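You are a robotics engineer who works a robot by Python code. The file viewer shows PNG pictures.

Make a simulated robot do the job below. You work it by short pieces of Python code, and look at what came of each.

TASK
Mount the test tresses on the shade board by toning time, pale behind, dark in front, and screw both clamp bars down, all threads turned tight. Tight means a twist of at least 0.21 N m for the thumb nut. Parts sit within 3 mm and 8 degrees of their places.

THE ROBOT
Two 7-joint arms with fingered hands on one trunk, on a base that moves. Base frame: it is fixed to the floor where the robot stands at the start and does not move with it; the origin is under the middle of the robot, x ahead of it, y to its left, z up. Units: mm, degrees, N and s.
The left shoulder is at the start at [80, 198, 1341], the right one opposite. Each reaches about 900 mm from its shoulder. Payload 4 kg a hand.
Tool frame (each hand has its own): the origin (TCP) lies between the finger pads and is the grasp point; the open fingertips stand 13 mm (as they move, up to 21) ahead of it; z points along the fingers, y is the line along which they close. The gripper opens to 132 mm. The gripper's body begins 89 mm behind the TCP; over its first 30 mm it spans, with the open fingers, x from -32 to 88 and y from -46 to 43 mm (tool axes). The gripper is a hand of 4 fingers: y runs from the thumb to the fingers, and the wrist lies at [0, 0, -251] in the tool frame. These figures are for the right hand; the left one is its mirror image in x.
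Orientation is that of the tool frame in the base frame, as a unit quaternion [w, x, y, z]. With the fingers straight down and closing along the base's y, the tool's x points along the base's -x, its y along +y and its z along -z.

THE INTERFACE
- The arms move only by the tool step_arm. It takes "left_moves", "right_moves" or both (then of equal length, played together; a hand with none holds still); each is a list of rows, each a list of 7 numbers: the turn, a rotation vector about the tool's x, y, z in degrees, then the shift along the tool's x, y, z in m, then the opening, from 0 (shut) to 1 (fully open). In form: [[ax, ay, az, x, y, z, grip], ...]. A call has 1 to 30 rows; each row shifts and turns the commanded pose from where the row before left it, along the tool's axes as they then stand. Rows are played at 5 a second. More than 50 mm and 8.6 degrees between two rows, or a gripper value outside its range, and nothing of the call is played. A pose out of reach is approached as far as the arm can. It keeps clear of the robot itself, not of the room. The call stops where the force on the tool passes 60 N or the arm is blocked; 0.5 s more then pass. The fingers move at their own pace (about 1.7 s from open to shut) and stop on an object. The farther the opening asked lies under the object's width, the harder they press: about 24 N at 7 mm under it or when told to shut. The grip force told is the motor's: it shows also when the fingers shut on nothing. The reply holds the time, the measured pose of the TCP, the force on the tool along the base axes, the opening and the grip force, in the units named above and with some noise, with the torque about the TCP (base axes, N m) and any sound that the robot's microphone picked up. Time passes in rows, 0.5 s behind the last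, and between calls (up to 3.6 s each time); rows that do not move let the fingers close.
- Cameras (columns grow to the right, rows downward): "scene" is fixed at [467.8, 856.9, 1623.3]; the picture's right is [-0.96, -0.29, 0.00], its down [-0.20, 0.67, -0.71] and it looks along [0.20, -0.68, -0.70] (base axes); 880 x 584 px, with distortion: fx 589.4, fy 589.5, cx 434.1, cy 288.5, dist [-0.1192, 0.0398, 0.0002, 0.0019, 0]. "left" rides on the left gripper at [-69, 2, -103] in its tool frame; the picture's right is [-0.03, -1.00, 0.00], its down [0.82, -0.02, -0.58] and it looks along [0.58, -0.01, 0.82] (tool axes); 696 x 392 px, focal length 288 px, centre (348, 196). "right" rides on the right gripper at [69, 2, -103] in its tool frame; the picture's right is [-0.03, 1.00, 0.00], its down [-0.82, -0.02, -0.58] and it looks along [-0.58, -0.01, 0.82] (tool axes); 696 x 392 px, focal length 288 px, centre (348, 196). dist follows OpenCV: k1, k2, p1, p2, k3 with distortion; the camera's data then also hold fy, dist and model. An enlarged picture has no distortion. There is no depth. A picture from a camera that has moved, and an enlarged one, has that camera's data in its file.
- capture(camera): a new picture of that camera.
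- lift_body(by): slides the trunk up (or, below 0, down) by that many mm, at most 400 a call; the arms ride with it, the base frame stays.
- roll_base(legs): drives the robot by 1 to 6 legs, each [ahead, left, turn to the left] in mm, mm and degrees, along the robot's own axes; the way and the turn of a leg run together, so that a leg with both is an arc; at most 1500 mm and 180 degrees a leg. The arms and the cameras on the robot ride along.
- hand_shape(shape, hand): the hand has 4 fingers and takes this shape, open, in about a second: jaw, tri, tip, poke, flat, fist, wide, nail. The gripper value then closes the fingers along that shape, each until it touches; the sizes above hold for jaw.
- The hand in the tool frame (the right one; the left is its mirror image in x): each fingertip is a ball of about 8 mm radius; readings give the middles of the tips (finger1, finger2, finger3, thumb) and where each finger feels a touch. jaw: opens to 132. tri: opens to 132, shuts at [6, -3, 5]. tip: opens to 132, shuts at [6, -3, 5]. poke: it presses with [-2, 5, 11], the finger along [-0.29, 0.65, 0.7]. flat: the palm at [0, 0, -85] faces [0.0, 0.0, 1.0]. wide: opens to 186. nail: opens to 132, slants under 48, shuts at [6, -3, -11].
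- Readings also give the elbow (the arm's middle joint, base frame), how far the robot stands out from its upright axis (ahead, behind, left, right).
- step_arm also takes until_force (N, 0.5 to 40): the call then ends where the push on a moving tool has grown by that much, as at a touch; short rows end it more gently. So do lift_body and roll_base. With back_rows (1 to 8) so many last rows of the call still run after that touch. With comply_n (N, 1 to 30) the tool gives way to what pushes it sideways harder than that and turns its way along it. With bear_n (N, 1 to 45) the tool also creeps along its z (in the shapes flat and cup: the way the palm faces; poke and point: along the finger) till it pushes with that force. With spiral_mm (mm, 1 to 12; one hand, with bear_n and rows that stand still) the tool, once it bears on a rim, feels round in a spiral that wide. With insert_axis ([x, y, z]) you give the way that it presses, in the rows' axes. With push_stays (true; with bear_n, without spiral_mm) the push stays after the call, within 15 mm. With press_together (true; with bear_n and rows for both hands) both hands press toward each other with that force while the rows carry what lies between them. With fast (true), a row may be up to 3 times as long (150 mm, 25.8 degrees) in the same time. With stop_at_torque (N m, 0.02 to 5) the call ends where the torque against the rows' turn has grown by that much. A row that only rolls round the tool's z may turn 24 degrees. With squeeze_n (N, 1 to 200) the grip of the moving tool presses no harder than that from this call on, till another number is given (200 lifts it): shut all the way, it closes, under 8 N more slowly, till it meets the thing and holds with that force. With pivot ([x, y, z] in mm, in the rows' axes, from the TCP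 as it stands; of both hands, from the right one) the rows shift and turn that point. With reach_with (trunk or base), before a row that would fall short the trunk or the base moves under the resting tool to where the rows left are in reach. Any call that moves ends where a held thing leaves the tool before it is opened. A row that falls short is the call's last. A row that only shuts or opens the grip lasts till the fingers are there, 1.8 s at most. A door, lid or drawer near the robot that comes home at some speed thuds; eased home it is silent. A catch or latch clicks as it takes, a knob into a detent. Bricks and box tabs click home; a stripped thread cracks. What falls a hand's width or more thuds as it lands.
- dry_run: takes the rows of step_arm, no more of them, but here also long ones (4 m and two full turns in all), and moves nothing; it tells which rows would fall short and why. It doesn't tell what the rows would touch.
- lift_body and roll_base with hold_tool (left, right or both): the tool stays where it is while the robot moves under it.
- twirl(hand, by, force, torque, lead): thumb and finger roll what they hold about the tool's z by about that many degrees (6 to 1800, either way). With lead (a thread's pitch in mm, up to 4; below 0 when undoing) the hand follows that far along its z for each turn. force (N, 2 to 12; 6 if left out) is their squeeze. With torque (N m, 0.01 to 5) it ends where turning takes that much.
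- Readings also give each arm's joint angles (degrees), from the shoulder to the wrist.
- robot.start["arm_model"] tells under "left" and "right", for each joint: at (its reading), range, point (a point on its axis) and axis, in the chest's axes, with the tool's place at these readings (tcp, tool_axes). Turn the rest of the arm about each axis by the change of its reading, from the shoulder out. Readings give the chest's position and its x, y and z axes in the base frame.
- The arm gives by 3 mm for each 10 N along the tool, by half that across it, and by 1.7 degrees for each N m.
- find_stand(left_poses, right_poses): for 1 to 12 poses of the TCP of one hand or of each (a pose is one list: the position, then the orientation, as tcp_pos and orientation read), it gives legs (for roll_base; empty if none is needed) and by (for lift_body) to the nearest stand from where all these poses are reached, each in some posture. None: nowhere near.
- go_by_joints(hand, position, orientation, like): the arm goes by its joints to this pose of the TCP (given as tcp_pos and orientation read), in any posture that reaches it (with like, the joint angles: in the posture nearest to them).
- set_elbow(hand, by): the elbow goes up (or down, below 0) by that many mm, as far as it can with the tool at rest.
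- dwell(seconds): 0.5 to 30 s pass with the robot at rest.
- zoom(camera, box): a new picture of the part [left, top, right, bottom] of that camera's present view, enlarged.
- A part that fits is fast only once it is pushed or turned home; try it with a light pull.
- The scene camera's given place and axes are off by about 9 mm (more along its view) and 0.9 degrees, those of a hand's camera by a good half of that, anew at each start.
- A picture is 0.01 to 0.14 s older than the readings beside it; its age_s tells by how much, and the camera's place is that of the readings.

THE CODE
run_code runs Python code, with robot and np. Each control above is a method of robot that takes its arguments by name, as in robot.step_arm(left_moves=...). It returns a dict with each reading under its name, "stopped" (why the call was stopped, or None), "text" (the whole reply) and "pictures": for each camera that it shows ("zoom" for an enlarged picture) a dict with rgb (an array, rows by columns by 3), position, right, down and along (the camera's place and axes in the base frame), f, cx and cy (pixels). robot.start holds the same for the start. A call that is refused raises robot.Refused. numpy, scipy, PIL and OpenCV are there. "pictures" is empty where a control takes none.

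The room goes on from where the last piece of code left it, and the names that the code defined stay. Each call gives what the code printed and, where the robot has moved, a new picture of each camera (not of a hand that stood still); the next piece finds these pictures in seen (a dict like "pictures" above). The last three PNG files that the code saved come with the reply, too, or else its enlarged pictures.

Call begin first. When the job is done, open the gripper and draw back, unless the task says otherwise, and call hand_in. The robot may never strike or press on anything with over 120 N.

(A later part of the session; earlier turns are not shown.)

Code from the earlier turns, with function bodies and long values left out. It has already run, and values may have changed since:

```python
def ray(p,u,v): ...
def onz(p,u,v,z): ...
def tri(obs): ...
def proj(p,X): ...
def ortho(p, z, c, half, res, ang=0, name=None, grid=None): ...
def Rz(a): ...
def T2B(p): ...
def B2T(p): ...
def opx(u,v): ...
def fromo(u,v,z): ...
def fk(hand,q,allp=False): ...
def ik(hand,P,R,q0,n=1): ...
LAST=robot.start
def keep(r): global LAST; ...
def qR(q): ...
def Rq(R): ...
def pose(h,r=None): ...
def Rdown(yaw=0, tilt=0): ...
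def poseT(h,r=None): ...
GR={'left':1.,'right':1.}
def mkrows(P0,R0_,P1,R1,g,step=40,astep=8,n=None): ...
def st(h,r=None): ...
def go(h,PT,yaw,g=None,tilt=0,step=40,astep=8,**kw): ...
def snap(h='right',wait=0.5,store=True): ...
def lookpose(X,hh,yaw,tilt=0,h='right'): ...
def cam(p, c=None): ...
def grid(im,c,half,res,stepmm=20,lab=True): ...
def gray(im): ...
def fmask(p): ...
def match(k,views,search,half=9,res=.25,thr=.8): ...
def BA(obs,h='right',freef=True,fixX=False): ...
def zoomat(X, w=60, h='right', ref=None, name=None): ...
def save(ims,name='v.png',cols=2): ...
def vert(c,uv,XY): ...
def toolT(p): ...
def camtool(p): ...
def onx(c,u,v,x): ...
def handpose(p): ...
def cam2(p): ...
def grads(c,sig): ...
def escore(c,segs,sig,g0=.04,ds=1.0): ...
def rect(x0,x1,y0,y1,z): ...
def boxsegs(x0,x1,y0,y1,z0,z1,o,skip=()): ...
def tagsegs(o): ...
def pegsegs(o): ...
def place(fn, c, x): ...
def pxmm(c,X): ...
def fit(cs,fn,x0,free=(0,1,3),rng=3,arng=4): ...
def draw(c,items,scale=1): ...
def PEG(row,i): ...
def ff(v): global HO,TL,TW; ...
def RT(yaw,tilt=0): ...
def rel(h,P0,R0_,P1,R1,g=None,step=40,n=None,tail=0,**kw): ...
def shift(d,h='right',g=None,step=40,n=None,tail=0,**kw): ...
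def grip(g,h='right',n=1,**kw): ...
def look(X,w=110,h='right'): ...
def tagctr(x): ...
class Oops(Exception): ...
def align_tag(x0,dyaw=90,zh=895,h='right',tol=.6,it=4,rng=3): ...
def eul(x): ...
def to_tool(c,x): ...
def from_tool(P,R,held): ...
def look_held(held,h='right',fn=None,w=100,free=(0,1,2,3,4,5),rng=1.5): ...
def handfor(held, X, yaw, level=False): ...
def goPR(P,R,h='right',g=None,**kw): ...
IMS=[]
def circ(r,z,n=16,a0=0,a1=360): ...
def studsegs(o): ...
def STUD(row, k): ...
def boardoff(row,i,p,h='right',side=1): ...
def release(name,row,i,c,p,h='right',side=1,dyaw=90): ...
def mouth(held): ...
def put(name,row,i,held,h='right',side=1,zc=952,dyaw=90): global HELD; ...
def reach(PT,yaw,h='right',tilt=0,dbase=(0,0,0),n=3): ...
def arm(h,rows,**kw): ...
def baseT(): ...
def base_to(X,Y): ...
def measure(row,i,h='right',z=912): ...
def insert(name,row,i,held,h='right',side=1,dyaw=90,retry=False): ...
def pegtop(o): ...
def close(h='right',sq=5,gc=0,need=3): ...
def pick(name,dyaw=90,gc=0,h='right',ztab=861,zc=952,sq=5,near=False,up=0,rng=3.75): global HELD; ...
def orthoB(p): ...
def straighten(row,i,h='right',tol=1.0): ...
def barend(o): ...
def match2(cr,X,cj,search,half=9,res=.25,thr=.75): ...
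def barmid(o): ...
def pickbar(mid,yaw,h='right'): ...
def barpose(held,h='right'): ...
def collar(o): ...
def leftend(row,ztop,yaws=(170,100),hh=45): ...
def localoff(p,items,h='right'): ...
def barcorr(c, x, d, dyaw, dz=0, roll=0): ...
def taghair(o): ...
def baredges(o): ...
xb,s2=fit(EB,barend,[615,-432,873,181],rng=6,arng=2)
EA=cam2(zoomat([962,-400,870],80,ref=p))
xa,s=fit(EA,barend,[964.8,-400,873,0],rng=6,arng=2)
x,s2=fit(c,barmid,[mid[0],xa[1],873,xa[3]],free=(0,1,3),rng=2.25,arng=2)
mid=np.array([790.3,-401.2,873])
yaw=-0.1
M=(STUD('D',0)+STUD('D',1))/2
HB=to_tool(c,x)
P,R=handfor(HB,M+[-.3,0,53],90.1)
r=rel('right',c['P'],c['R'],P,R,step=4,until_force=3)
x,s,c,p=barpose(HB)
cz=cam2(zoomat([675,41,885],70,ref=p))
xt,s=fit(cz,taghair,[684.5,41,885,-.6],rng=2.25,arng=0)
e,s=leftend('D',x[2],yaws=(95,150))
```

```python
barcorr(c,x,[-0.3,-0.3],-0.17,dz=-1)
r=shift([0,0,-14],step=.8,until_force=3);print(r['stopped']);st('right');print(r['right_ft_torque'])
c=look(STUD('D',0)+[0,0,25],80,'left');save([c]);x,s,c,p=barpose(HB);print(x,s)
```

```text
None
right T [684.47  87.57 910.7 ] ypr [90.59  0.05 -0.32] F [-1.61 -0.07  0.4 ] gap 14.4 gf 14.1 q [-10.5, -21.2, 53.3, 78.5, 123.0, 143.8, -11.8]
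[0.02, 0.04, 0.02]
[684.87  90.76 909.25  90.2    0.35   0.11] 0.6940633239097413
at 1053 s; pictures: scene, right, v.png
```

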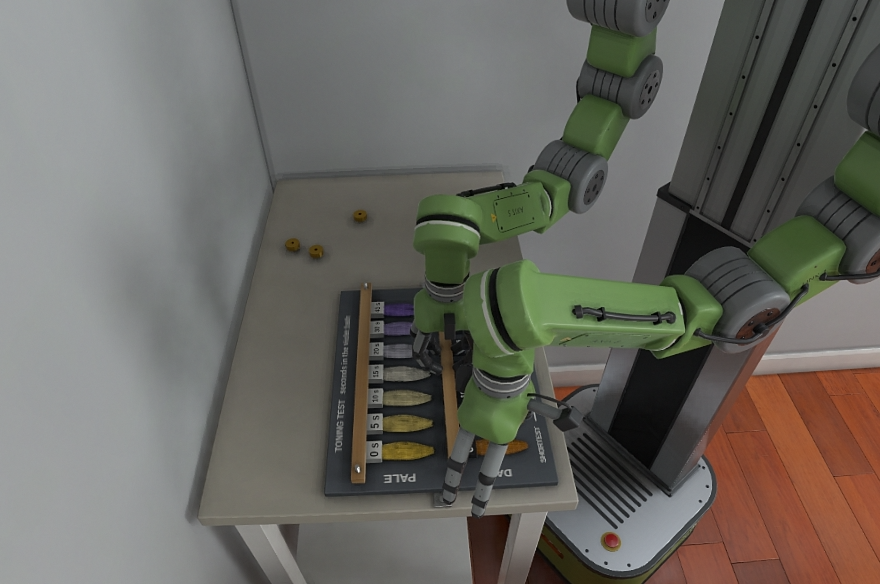

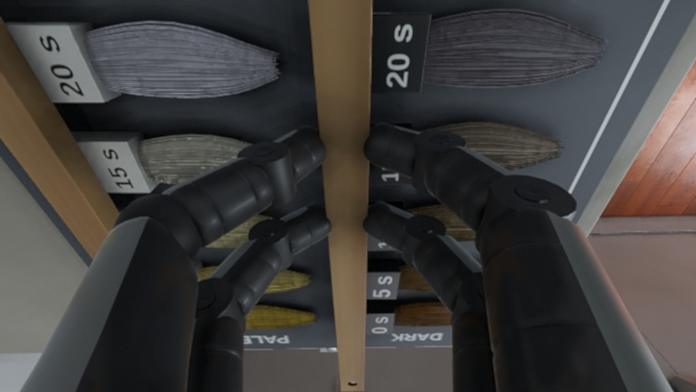

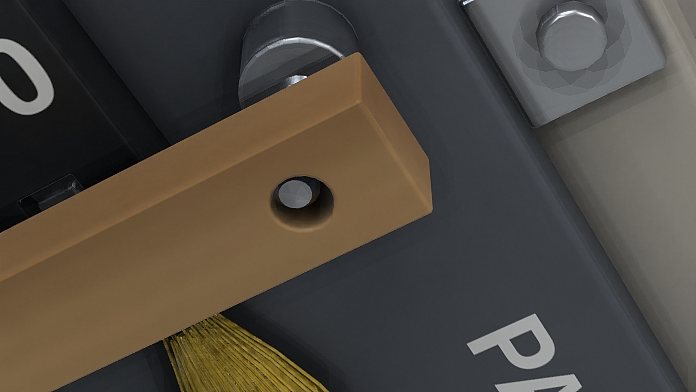

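```python
r=shift([0,0,-14],step=1,until_force=3);print(r['stopped']);st('right');print(r['right_ft_torque'])
z=B2T(pose('right')[0])[2]
if z>901: raise Oops('high')
r=shift([0,0,1]);r=grip(.24,n=2);r=shift([0,0,50],step=8)
c1=look(STUD('D',0)+[0,0,25],80,'left')
r=go('left',[560,430,1000],170,step=25)
r=go('right',[760,-120,955],60,g=.4,step=30);c2=look(STUD('D',1)+[0,0,25],80)
r=go('right',[900,-219,915],0,step=25);c3=look([922,-219,870],55)
save([c1,c2,c3,grid(ortho(c3,873,(922,-219),(25,40),.13),(922,-219),(25,40),.13,10)])
```

```text
stopped in row 14 (right hand): the force on the tool changed by as much as was asked; the commanded pose now lies on the row's line, as far along as the tool got
right T [684.71  86.43 896.9 ] ypr [90.5   0.05 -0.32] F [ 0.47 -0.16  0.3 ] gap 14.5 gf 13.9 q [-10.5, -20.5, 50.4, 79.3, 125.1, 141.0, -9.5]
[0.04, 0.02, -0.01]
at 1069 s; pictures: scene, right, left, v.png
```

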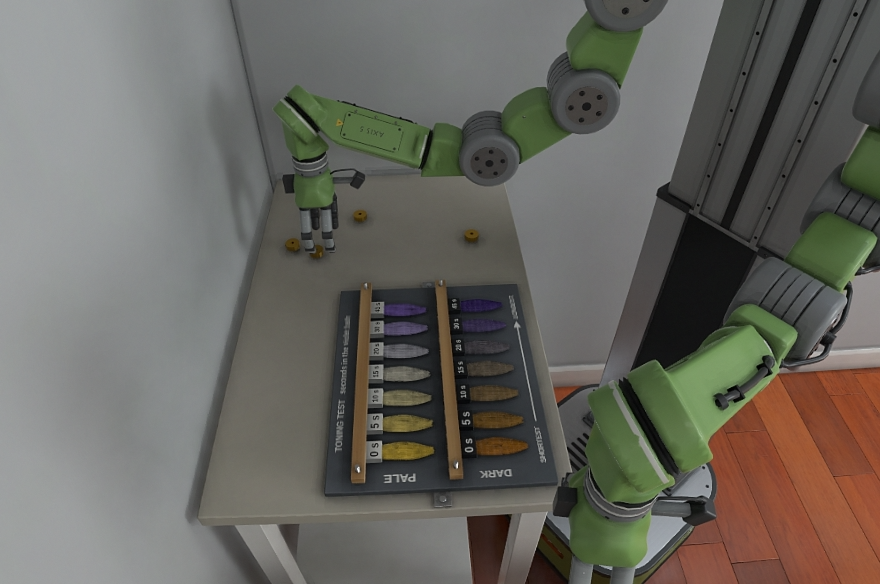

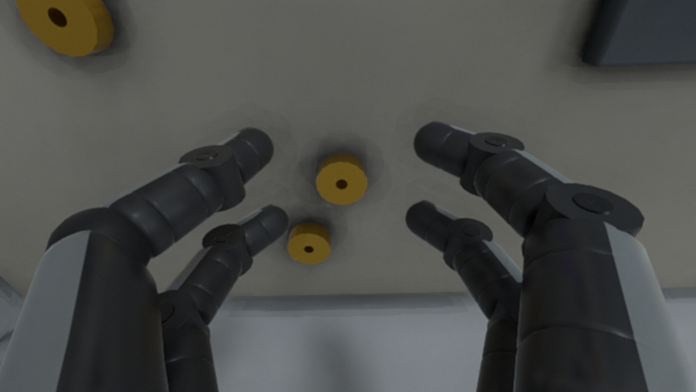

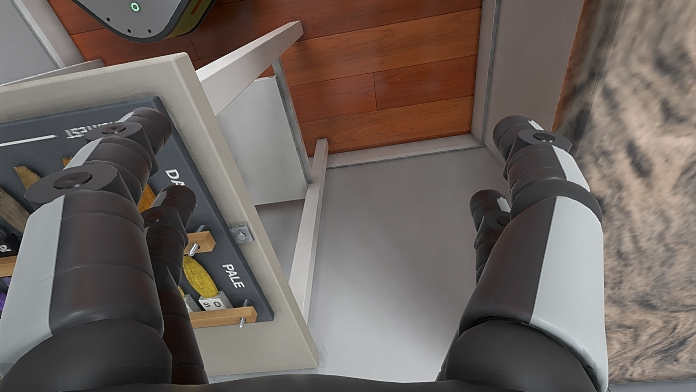

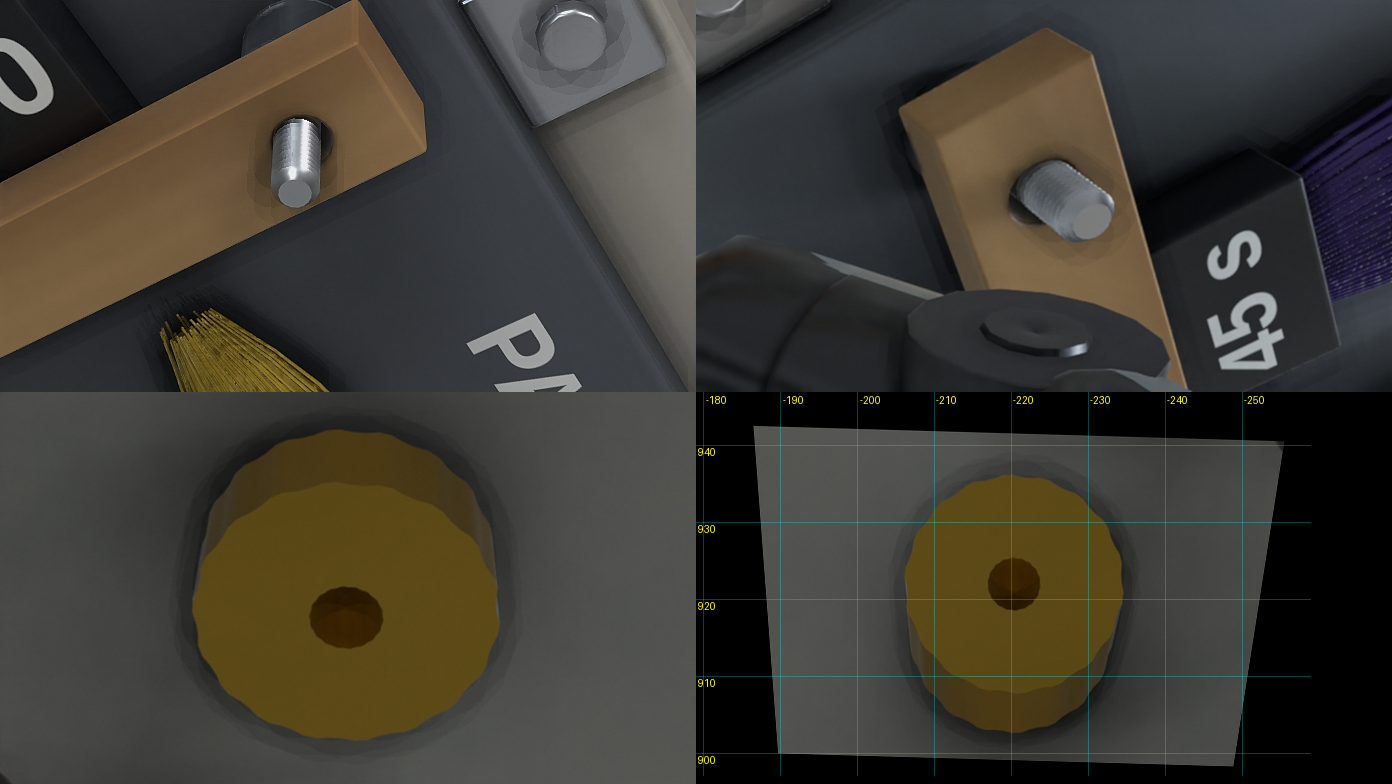

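```python
NH=11.5
def nutsegs(o):
    a=np.degrees(np.arctan2(o[1],o[0]))
    return circ(13.85,0,24)+circ(3.4,0,12)*4+circ(13.85,-NH,10,a-65,a+65)
for NH in (10,11,12):
    print(NH,fit(c3,nutsegs,[922,-220.3,861+NH,0],free=(0,1),rng=1.5))
NUTS=dict(N1=[972,-243],N2=[922,-220.3],N3=[841,-329],N4=[614,-250])
NH=11.
def picknut(name,yaw=0,h='right',sq=6,zc=950):
    x=np.array([*NUTS[name],861+NH,0.]);R=RT(yaw);P0=B2T(pose(h)[0])
    if np.linalg.norm(P0[:2]-x[:2])>40:
        if P0[2]<zc-8: shift([0,0,zc-P0[2]],h,step=15)
        goPR([x[0],x[1],zc],R,h,g=.22,step=30)
    goPR([x[0],x[1],908],R,h,g=.22,step=15,tail=2)
    for k in range(3):
        c=look(x[:3],80,h);x,s=fit(c,nutsegs,x,free=(0,1),rng=4.5 if k==0 else 1.5);e=x[:2]-c['P'][:2];print('  nut',x[:2],round(s,2),'err',e)
        if s<.42: save([draw(c,[(nutsegs,x)])]);raise Oops('nut fit')
        if k and np.abs(e).max()<.7: break
        if k<2: rel(h,c['P'],c['R'],[x[0],x[1],891],R,step=8)
    NUTS[name]=x[:2]
    shift([e[0]*.7,e[1]*.7,881-c['P'][2]],h,step=5)
    r=shift([0,0,-10],h,step=1,until_force=2.5);zt=B2T(pose(h)[0])[2];print('  touch z',round(zt,1))
    if zt>877: raise Oops('high')
    for k in range(4):
        r=grip(0,h,n=2,squeeze_n=sq);print('  gap',r[h+'_finger_gap'],r[h+'_gripper_force'],r[h+'_fingertips'],r.get(h+'_touch'))
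        if r[h+'_gripper_force']>=.6*sq: break
    r=shift([0,0,20],h,step=4)
    return nutheld(h)
def nutheld(h='right',z0=2.5):
    p=snap(h,store=False);c0=cam2(p);c=cam2(zoomat(c0['P']+[0,0,-8],80,h,ref=p))
    x,s=fit(c,nutsegs,[*(c['P']-[0,0,z0]),0,0,0],free=(0,1),rng=3)
    x2,s2=fit(c,nutsegs,x,free=(0,1,2,4,5),rng=0)
    print('  held',to_tool(c,x)[0],round(s,2),'free',to_tool(c,x2)[0],x2[4:],round(s2,2),'gap',LAST[h+'_finger_gap'],LAST[h+'_gripper_force'])
    IMS.append(draw(c,[(nutsegs,x2)]));return to_tool(c,x2),s2,c,p,x2
hn,s,c,p,x=picknut('N2');save(IMS[-1:])
```

```text
10 (array([ 923.17, -220.38,  871.  ,    0.  ]), np.float64(0.5295731835401134))
11 (array([ 922.66, -220.37,  872.  ,    0.  ]), np.float64(0.6535202019136687))
12 (array([ 922.1 , -220.33,  873.  ,    0.  ]), np.float64(0.6754397504924029))
  nut [ 922.69 -220.3 ] 0.64 err [-0.49  0.28]
  nut [ 921.87 -220.  ] 0.68 err [-0.41  0.54]
  touch z 873.7
  gap 0.6 6.1 [[18.0, 8.2, 5.2], [-18.2, 5.5, 5.1], [-18.2, -7.4, 4.6], [18.3, -6.1, 3.9]] [[13.9, 5.3, 4.5], [-14.5, 3.5, 5.5], [-13.6, -4.3, 5.7], [14.0, -2.8, 4.8]]
  held [-2.53 -0.8   2.5 ] 0.63 free [-0.5  -0.75 -0.28] [-0.45 -2.36] 0.71 gap 0.0 5.9
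at 1079 s; pictures: scene, right, v.png
```

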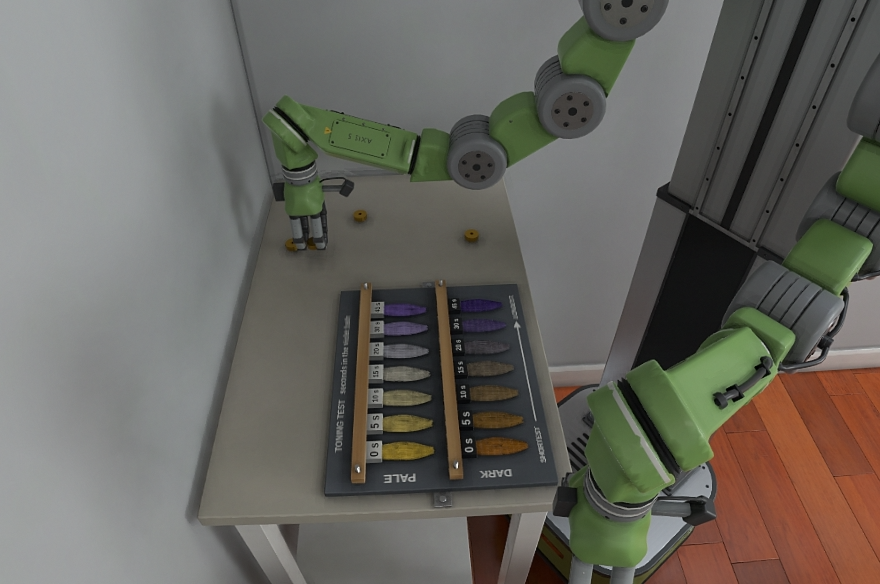

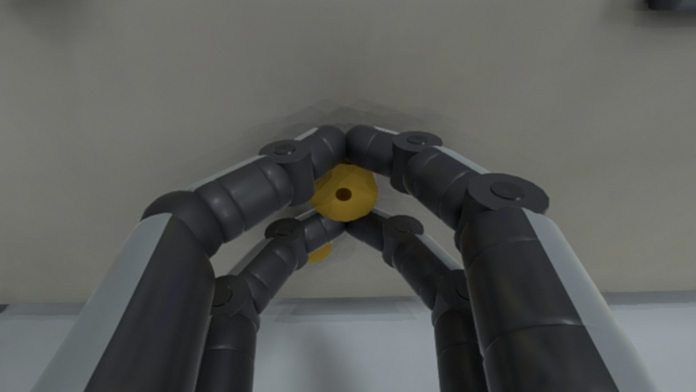

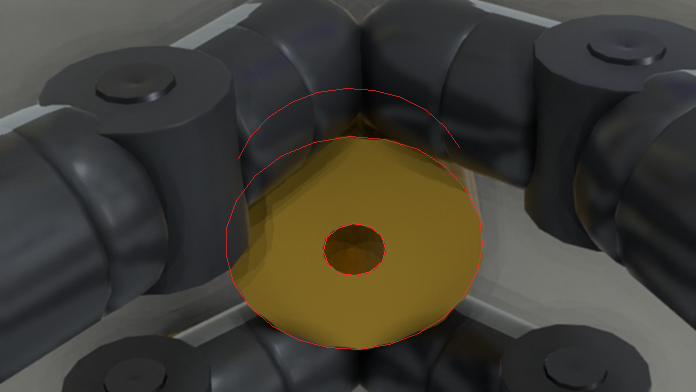

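```python
NH=12.
def studtip(o):
    a=np.degrees(np.arctan2(o[1],o[0]))
    return circ(2.05,35.6,12)*3+[((3*np.cos(t),3*np.sin(t),25),(3*np.cos(t),3*np.sin(t),33)) for t in np.radians([a-90,a+90])]
def j7yaw(X,target,h='right',z=915):
    q=None
    e,q=reach([X[0],X[1],z],90,h);return 90+(q[6]-target)*(1 if h=='right' else -1)
def hovernut(row,k,yaw,h='right',via=None):
    X=STUD(row,k);R=RT(yaw);P0=B2T(pose(h)[0])
    if P0[2]<940: shift([0,0,945-P0[2]],h,step=10)
    off=-R[:,0]*29*(1 if h=='right' else -1)
    if via is not None: goPR([*(P0[:2]+X[:2])/2,945],RT(via),h,step=25)
    goPR([X[0]+off[0],X[1]+off[1],945],R,h,step=25);goPR([X[0]+off[0],X[1]+off[1],927],R,h,step=6)
    hn,s,c,p,x=nutheld(h,z0=.5)
    cs=cam2(zoomat(X+[0,0,32],50,h,ref=p));xs,ss=fit(cs,studtip,[*X,0],free=(0,1),rng=3);print('  stud',xs[:2]-X[:2],round(ss,2));IMS.append(draw(cs,[(studtip,xs)]))
    if ss<.45 or s<.45: save(IMS[-2:]);raise Oops('fit')
    return hn,c,xs,p
X=STUD('P',1);print(j7yaw(X,-160),j7yaw(X,160))
hn,c,xs,p=hovernut('P',1,180,via=90);st('right');save(IMS[-2:])
```

```text
208.0 -112.0
  held [-0.93 -0.84  0.5 ] 0.72 free [-1.03 -0.78  0.59] [0.69 2.69] 0.73 gap 0.0 5.0
  stud [3.05 1.47] 0.53
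right T [786.87 -86.06 926.8 ] ypr [-179.64   -0.02    0.11] F [ 0.13  0.06 -0.5 ] gap 0.0 gf 5.0 q [22.3, -31.0, 76.1, 60.9, 130.2, 134.4, -127.3]
at 1089 s; pictures: scene, right, v.png
```

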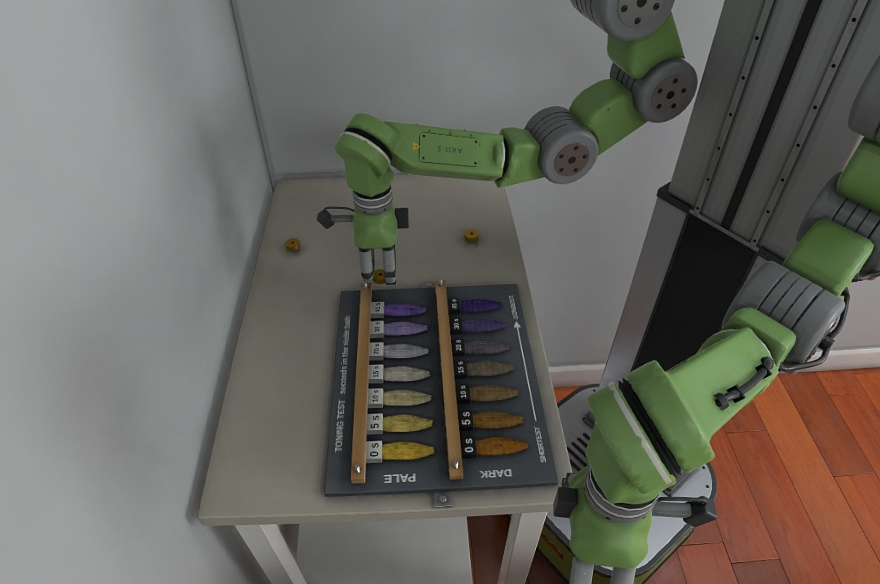

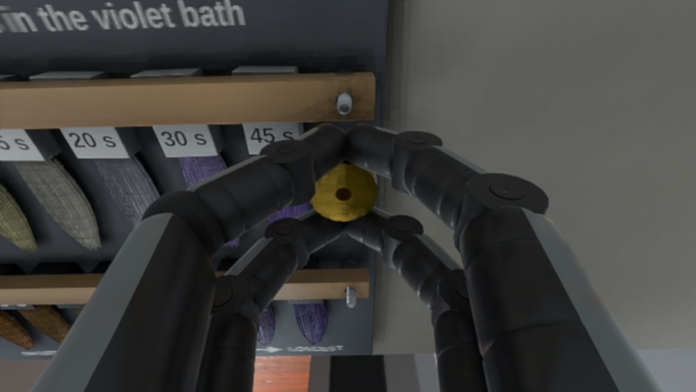

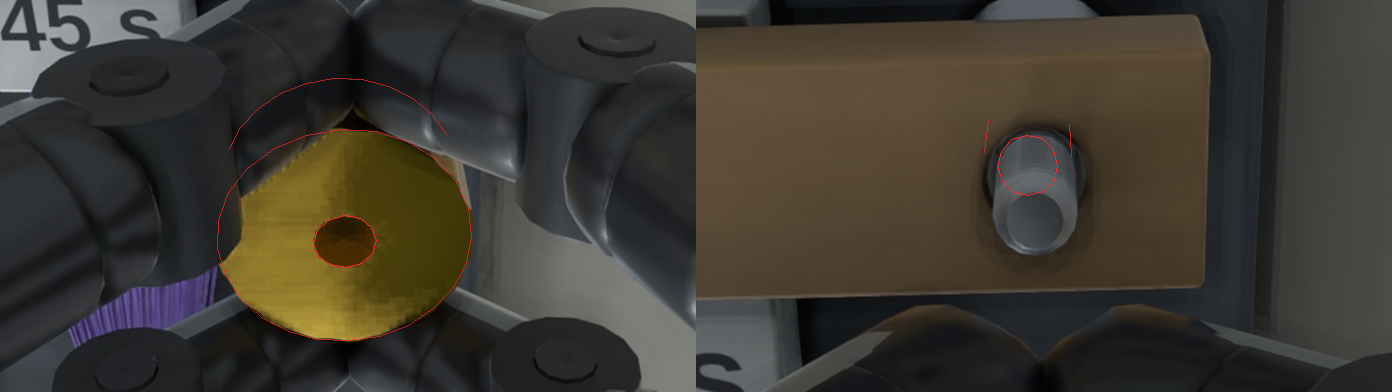

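```python
def studtip(o):
    a=np.degrees(np.arctan2(o[1],o[0]))
    return circ(2.0,35.6,12)*2+circ(3,34.2,8,a+90,a+270)*3+[((3*np.cos(t),3*np.sin(t),28),(3*np.cos(t),3*np.sin(t),34)) for t in np.radians([a-90,a+90])]*2
cs=cam2(zoomat(X+[0,0,32],50,ref=p));print(onz(cs,338,221,908.6)-X)
xs,ss=fit(cs,studtip,[*X,0],free=(0,1),rng=2.25);print(xs[:2]-X[:2],ss);a=draw(cs,[(studtip,xs)])
def track(cA,cB,pts):
    d=[]
    for Xp in pts:
        Xp=np.array(Xp,float);uv=match2(cA,Xp,cB,3.5,half=7)
        if uv is not None: d.append((onz(cB,*uv,Xp[2])-Xp)[:2])
    return np.array(d)
def overstud(hn,c,xs,p,pts,h='right',ztop=924.5):
    cA=cam2(p);R=c['R'].copy();R=RT(np.degrees(np.arctan2(-R[1,0],-R[0,0])))
    P=np.array([xs[0],xs[1],ztop])-R@hn[0];rel(h,c['P'],c['R'],P,R,step=8)
    for k in range(4):
        cB=cam2(snap(h,store=False));d=track(cA,cB,pts);off=np.median(d,0) if len(d) else np.zeros(2)
        N=cB['P']+cB['R']@hn[0];mouthxy=(N+cB['R']@hn[1]@[0,0,-4])[:2];e=xs[:2]+off-mouthxy
        print('  over: err',e,'off',d.tolist() and np.round(d,2).tolist(),'ztop',round(N[2],1))
        if np.abs(e).max()<.5 or k==3: break
        shift([e[0],e[1],0],h)
    return cA,cB,N
PTS=[(849,-29,873),(848.5,-10,873),(848.5,7,873)]
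cA,cB,N=overstud(hn,c,xs,p,PTS);save([a,cB])
```

```text
[-0.76  1.15 35.6 ]
[-0.7   1.11] 0.7682199524120331
  over: err [ 0.49 -0.3 ] off [[1.15, -0.37], [1.19, -0.36], [1.19, -0.37]] ztop 923.6
at 1090 s; pictures: scene, right, v.png
```

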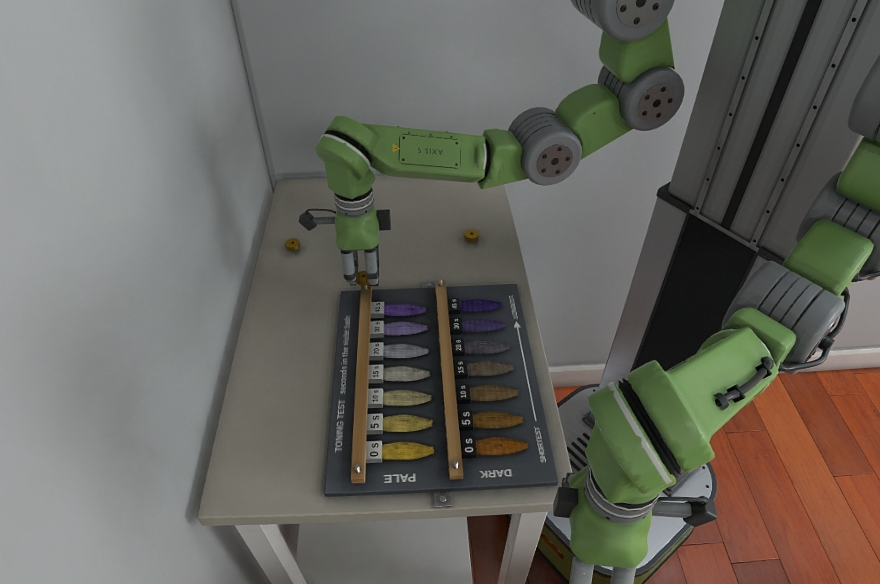

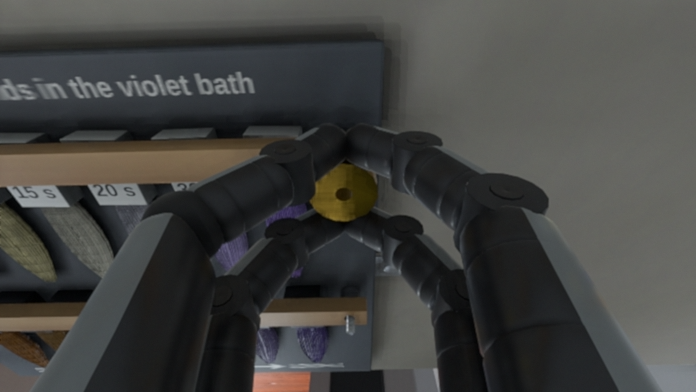

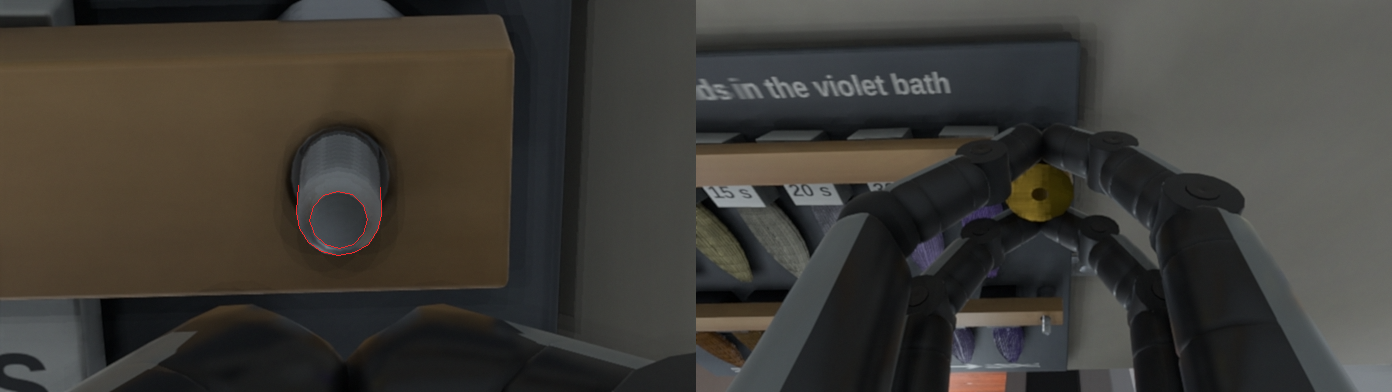

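```python
r=shift([0.3,-0.2,-14],step=.6,until_force=2.5);print(r['stopped']);st('right')
hn2,s,c,p,x=nutheld(z0=.5);print(x,B2T(LAST['right_wrist_force']),LAST['right_ft_torque'])
zs=robot.zoom(camera='scene',box=[320,245,420,311])['pictures']['zoom']
save([IMS[-1],zs],cols=1)
```

```text
stopped in row 8 (right hand): the force on the tool changed by as much as was asked; the commanded pose now lies on the row's line, as far along as the tool got
right T [818.43 -88.16 921.5 ] ypr [-179.64   -0.02    0.11] F [ 0.37 -0.76 -0.1 ] gap 0.0 gf 5.3 q [23.4, -22.9, 72.5, 55.4, 131.5, 132.5, -127.1]
  held [-1.   -0.68  0.5 ] 0.68 free [-0.93 -0.63  0.37] [0.84 2.21] 0.69 gap 0.0 4.7
[818.19 -86.8  922.05   0.     0.84   2.21] [ 0.6 -0.1  0.1] [-0.03, -0.01, -0.01]
at 1093 s; pictures: scene, v.png
```

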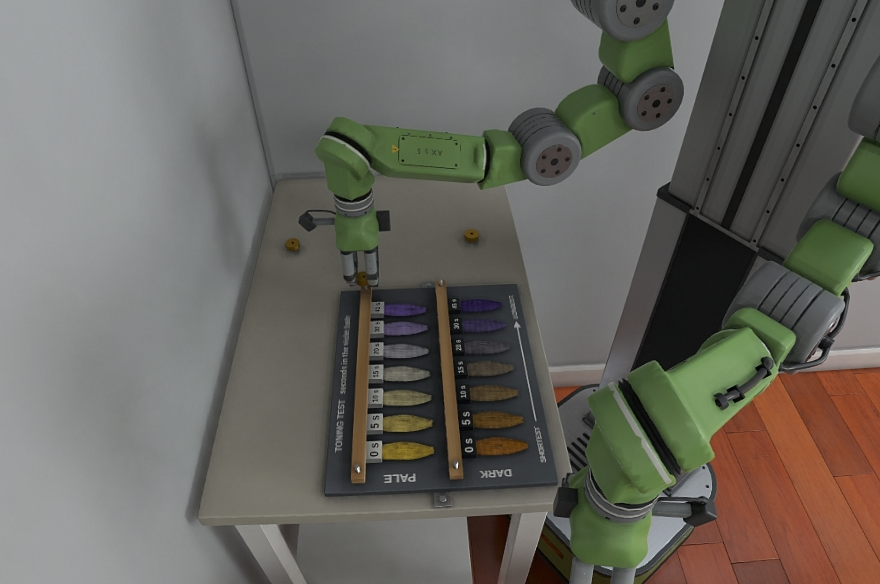

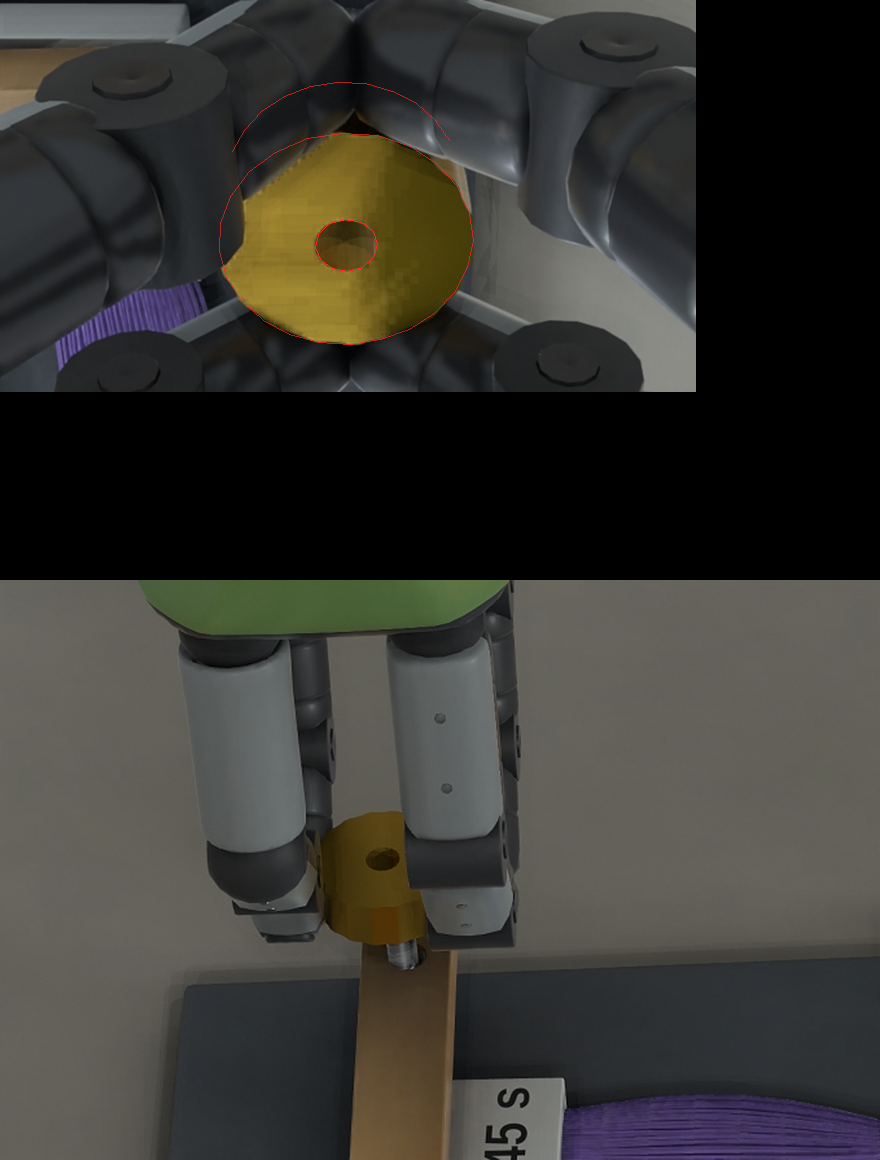

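```python
def rd(h='right',tag=''):
    r=LAST;P,e=poseT(h);print(' ',tag,'P',P,'yaw',round(e[0],1),'F',B2T(r.get(h+'_mean force',r[h+'_wrist_force'])),'Tq',r[h+'_ft_torque'],'gap',r[h+'_finger_gap'],r[h+'_gripper_force'],'j7',r[h+'_joint angles'][6],'|',r['stopped'])
r=arm('right',[[0,0,0,0,0,0,0]]*6,bear_n=3);rd();print([l for l in r['text'].split('\n') if not l.startswith(('left','right_','chest','trunk','robot','stands'))])
piv=[float(hn2[0][0]),float(hn2[0][1]),5.]
for k in range(3):
    r=arm('right',[[0,0,8,0,0,0,0]]*11+[[0,0,0,0,0,0,0]]*3,bear_n=3,pivot=piv,stop_at_torque=.15);rd()
    hn3,s,c,p,x=nutheld(z0=.5);print(x)
zs=robot.zoom(camera='scene',box=[320,245,420,311])['pictures']['zoom']
save([IMS[-1],zs],cols=1)
```

```text
P [817.47 -88.78 921.  ] yaw -179.6 F [0.18 0.16 2.14] Tq [0.01, -0.02, 0.01] gap 0.0 5.8 j7 -127.0 | None
['clock: 1094.3', "right joints allow a turn about the tool's z of: [320.0, -50.0]", 'stops so far: 3']
   P [815.55 -88.53 916.6 ] yaw 92.3 F [-0.66  1.84 -0.05] Tq [0.01, -0.02, 0.01] gap 0.0 5.5 j7 -45.3 | None
  held [-1.21 -1.12  0.49] 0.66 free [-0.41 -1.14 -0.61] [0.69 0.78] 0.68 gap 0.0 5.8
[818.31 -87.28 917.86   0.     0.69   0.78]
   P [815.81 -85.66 913.4 ] yaw 4.1 F [2.05 1.54 2.94] Tq [0.02, 0.01, 0.04] gap 0.0 5.8 j7 36.3 | None
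  held [-1.55 -0.68  0.51] 0.64 free [-0.51 -0.67 -0.94] [-0.86  0.09] 0.68 gap 0.0 5.4
[817.41 -86.66 913.9    0.    -0.86   0.09]
   P [816.77 -87.16 913.4 ] yaw -83.7 F [ 0.55 -1.59  2.48] Tq [-0.03, 0.03, 0.02] gap 0.0 5.9 j7 114.7 | None
  held [-1.47 -1.11  0.5 ] 0.59 free [-0.97 -1.1  -0.17] [ 0.23 -1.81] 0.63 gap 0.0 6.0
[816.66 -86.97 912.6    0.     0.23  -1.81]
at 1105 s; pictures: scene, right, v.png
```

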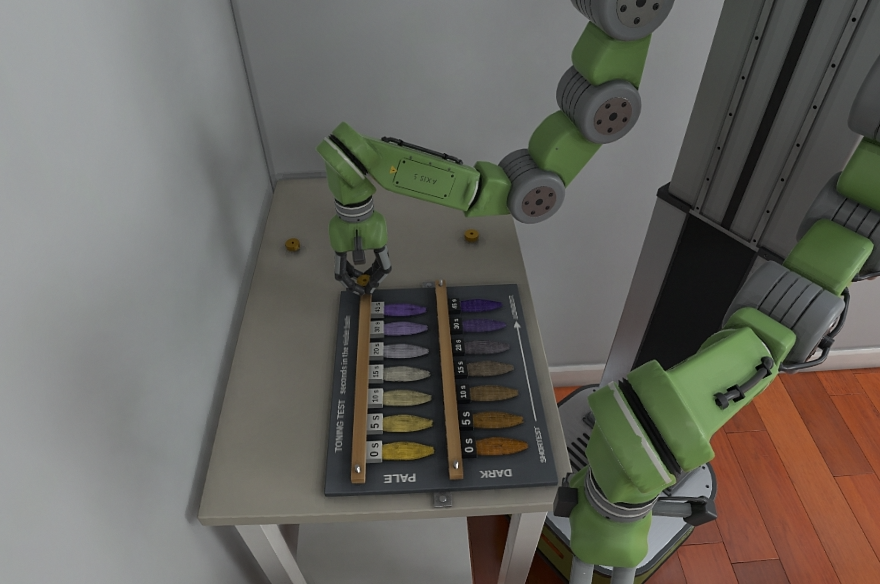

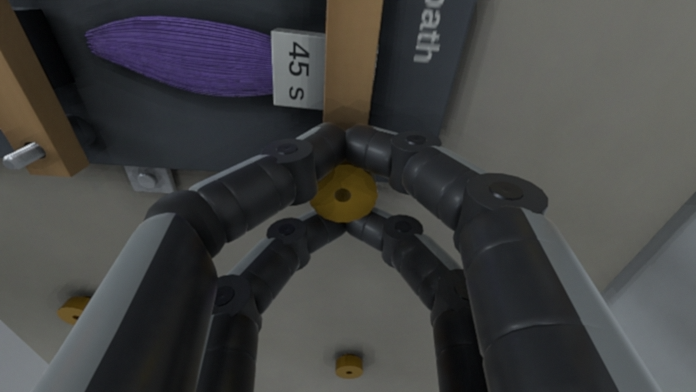

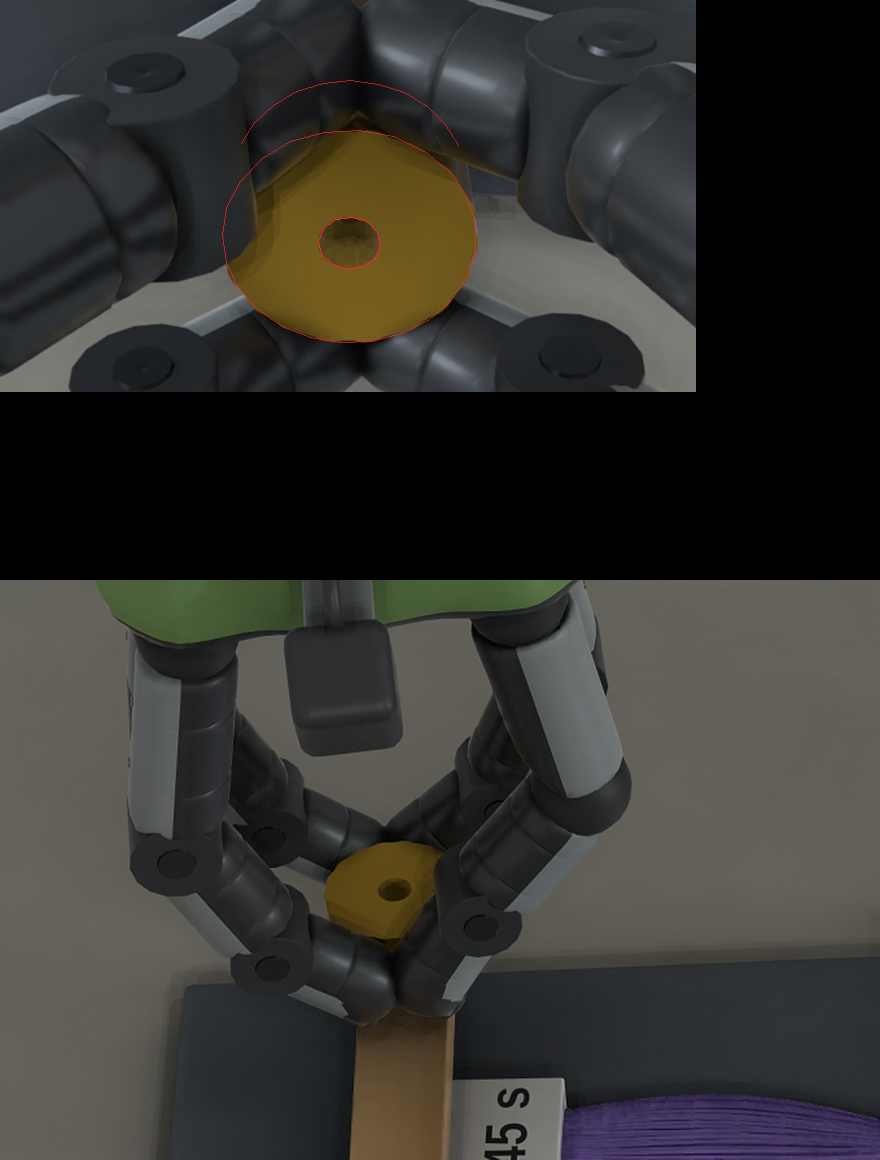

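```python
def turn(deg,h='right',per=12,dz=0,tail=3,**kw):
    n=int(np.ceil(abs(deg)/per));g=GR[h]
    return arm(h,[[0,0,deg/n,0,0,dz/n/1000,g]]*n+[[0,0,0,0,0,0,g]]*tail,**kw)
def j7(h='right'): return LAST[h+'_joint angles'][6]
def nutlook(X,ztop,h='right'):
    c=look([X[0],X[1],ztop-3],60,h);x,s=fit(c,nutsegs,[X[0],X[1],ztop,0],free=(0,1),rng=2.25)
    x,s=max([fit(c,nutsegs,x+np.r_[(x[:3]-c['position'])/(x[2]-c['position'][2])*d,0],free=(0,1,2),rng=0) for d in(-1.5,0,1.5)],key=lambda a:a[1])
    return x,s,c
r=turn(45,per=8,bear_n=3,pivot=piv,stop_at_torque=.15);rd()
r=shift([0,0,1]);r=grip(.22,n=2);rd();r=shift([0,0,3])
r=turn(-(j7()+160),per=23,tail=1);rd()
x,s,c=nutlook(X,913);print(x,s,c['P']);save([draw(c,[(nutsegs,x),(studtip,[x[0],x[1],873,0])],2)])
```

```text
P [816.7  -87.66 913.  ] yaw -128.9 F [-2.5  -2.68  2.68] Tq [-0.02, 0.0, 0.0] gap 0.0 6.1 j7 155.3 | None
   P [818.44 -87.53 913.2 ] yaw -128.7 F [-0.91 -0.81  0.45] Tq [0.01, 0.0, -0.02] gap 28.8 0.1 j7 155.2 | None
   P [816.69 -87.98 916.  ] yaw -173.3 F [-0.26 -0.44  0.6 ] Tq [-0.02, -0.01, -0.02] gap 28.7 0.0 j7 -131.6 | None
[816.67 -86.86 914.08   0.  ] 0.6831285570522871 [818.43 -86.98 915.6 ]
at 1114 s; pictures: scene, right, v.png
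```

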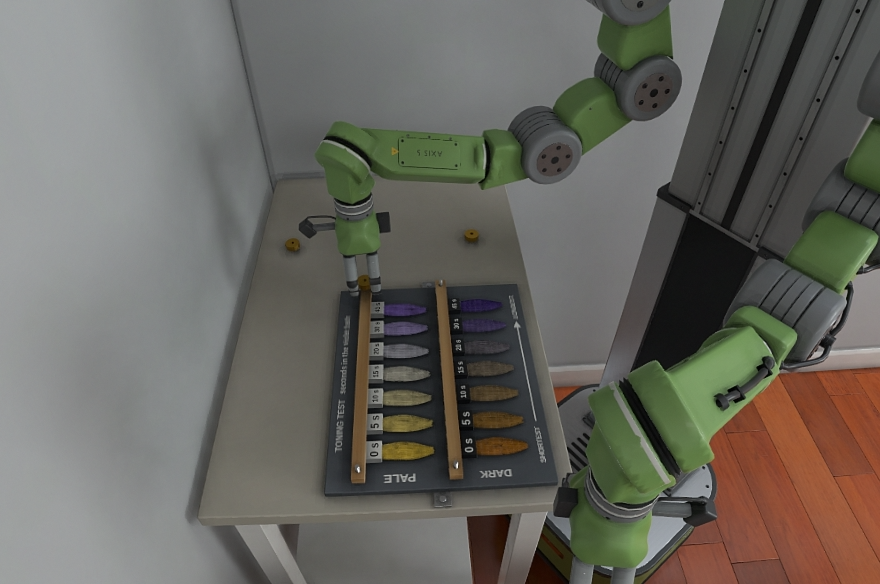

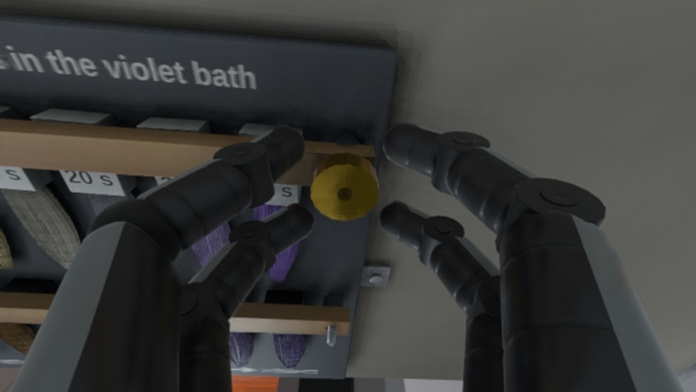

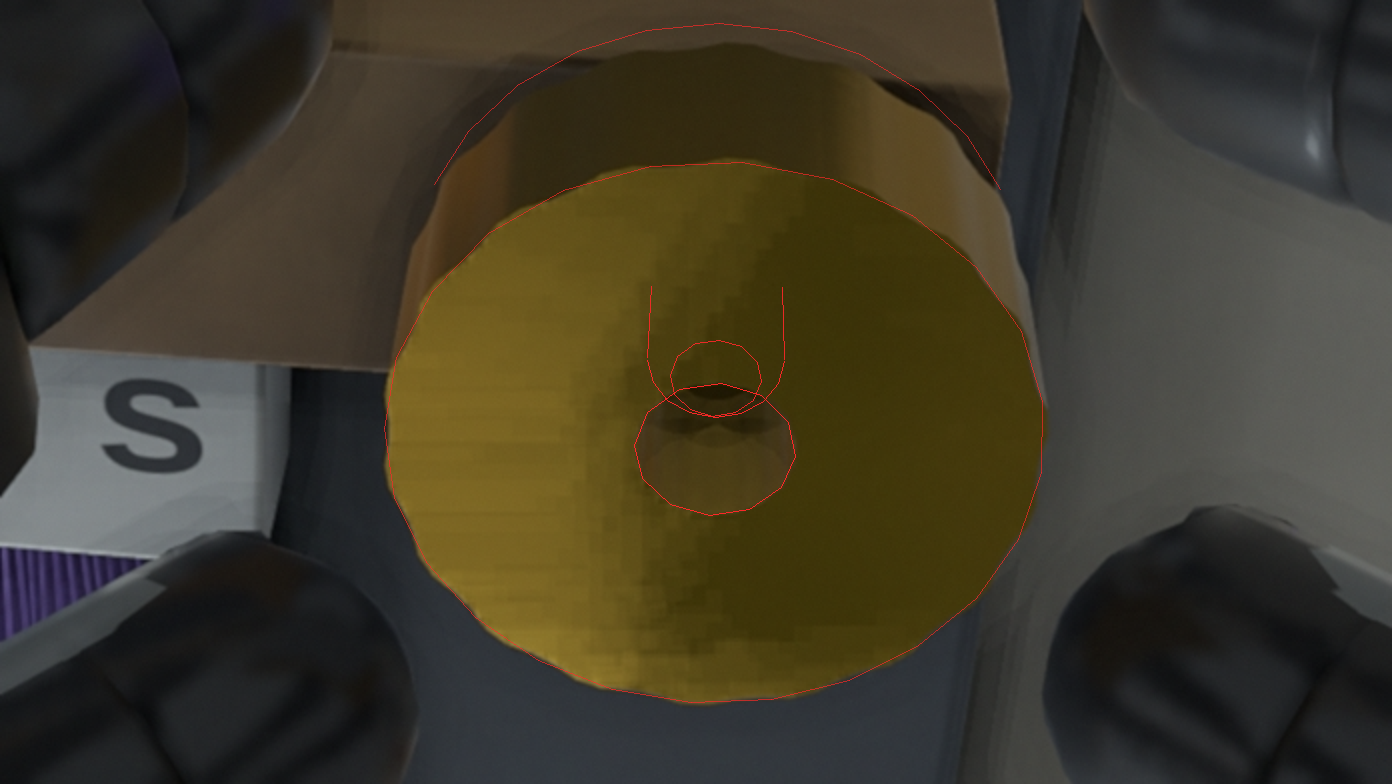

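```python
def center_on(X,ztop,h='right',up=1.5):
    for k in range(3):
        x,s,c=nutlook(X,ztop,h)
        if s<.45: save([draw(c,[(nutsegs,x)])]);raise Oops('nut fit')
        R=RT(np.degrees(np.arctan2(-c['R'][1,0],-c['R'][0,0])))
        P=x[:3]+[0,0,up]-R@[-.5,-.7,0];e=P-c['P']
        if k==0: x0=x.copy()
        if np.abs(e[:2]).max()<.7 and abs(e[2])<.9: break
        if k<2: rel(h,c['P'],c['R'],P,R,n=2)
    print('  nut',x[:3],round(s,2),'err',e);return x,c
def nclose(sq,h='right'):
    for k in range(3):
        r=grip(0,h,n=2,squeeze_n=sq)
        if r[h+'_gripper_force']>=.6*sq: return r
PIV=[-.6,-.8,5.]
def rewind(h='right',to=-158):
    grip(.22,h,n=2);shift([0,0,1.5],h)
    turn(-(j7(h)-to)/.92,h,per=23,tail=1)
turn(-25,per=20,tail=1)
x,c=center_on(X,914);nclose(8);rd()
r=turn(320,per=12,tail=2,bear_n=2.5,pivot=PIV,stop_at_torque=.12);rd()
rewind();rd();x,s,c=nutlook(X,913);print(x,s,c['P']);save([draw(c,[(nutsegs,x),(studtip,[x[0],x[1],873,0])])])
```

```text
nut [817.02 -86.8  914.27] 0.63 err [-0.16  0.04  0.4 ]
   P [816.11 -86.93 914.4 ] yaw -148.8 F [-0.18  0.57  0.1 ] Tq [0.04, 0.0, 0.05] gap 0.2 5.4 j7 -154.8 | None
   P [816.53 -88.77 911.5 ] yaw -108.7 F [ 0.5  -1.73  3.16] Tq [0.03, -0.05, -0.01] gap 0.2 7.6 j7 147.5 | None
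   P [816.24 -86.55 913.5 ] yaw -136.5 F [ 0.03  0.09 -0.9 ] Tq [-0.02, 0.01, -0.01] gap 30.1 0.0 j7 -167.0 | None
[816.84 -85.87 914.22   0.  ] 0.6898264571533632 [816.83 -85.32 913.77]
at 1131 s; pictures: scene, right, v.png
```

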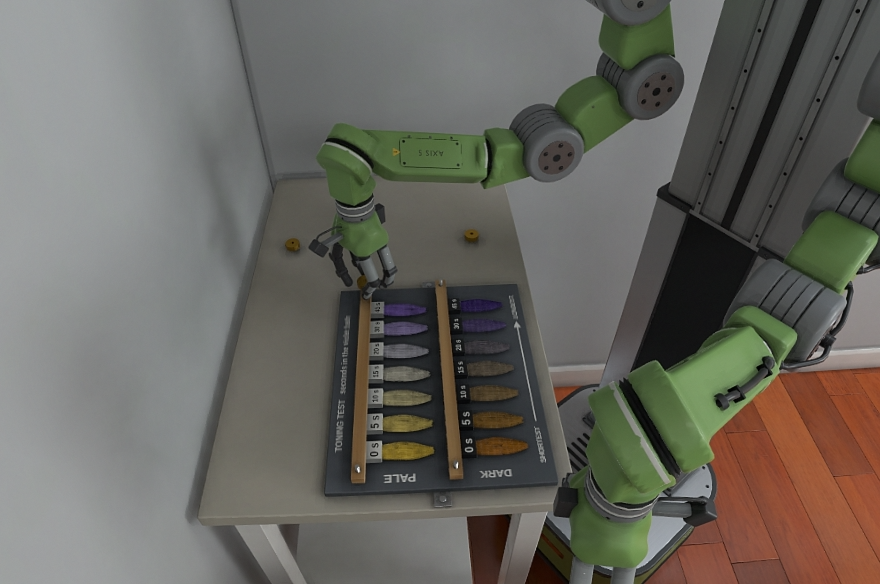

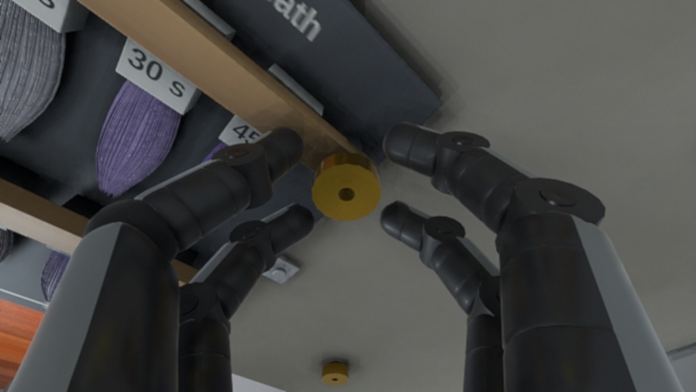

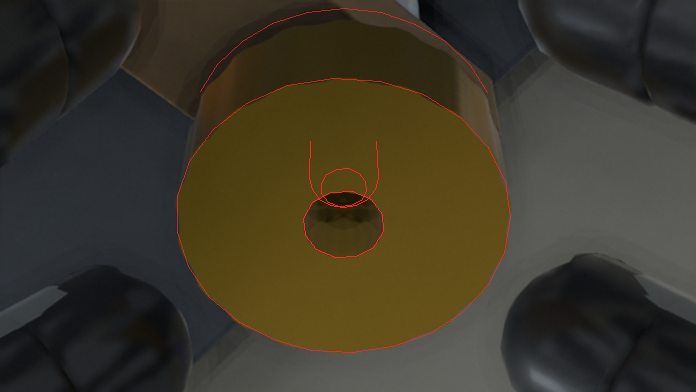

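```python
def stroke(X,ztop,h='right',sq=8,lead=1.1,tq=.10):
    x,c=center_on(X,ztop,h,up=1.8);IMS.append(draw(c,[(nutsegs,x)]));nclose(sq,h)
    deg=min(335,(160-j7(h))/.945)
    r=turn(deg,h,per=12,dz=lead*deg/360,tail=2,pivot=PIV,stop_at_torque=tq);rd(h)
    return x,r
zt=914
for k in range(3):
    x,r=stroke(X,zt);zt=.5*(zt+x[2])-1
    if r['stopped']: break
    rewind(to=-152)
save(IMS[-4:])
```

```text
nut [816.91 -87.13 913.71] 0.68 err [-0.04  0.66  0.29]
   P [816.11 -86.61 913.9 ] yaw -111.5 F [-0.71 -1.16  0.21] Tq [0.0, -0.01, 0.01] gap 0.0 5.4 j7 148.8 | None
  nut [815.59 -87.1  912.41] 0.66 err [-0.55 -0.17 -0.26]
   P [816.98 -88.08 913.6 ] yaw -120.1 F [-0.77  0.72 -0.02] Tq [0.0, -0.02, 0.03] gap 0.0 5.3 j7 157.1 | None
  nut [816.57 -86.1  912.53] 0.66 err [-0.22  0.53 -0.16]
   P [816.63 -88.17 913.  ] yaw -120.0 F [-1.05 -2.08 -0.02] Tq [-0.04, 0.02, 0.09] gap 0.0 8.2 j7 156.7 | None
at 1177 s; pictures: scene, right, v.png
```

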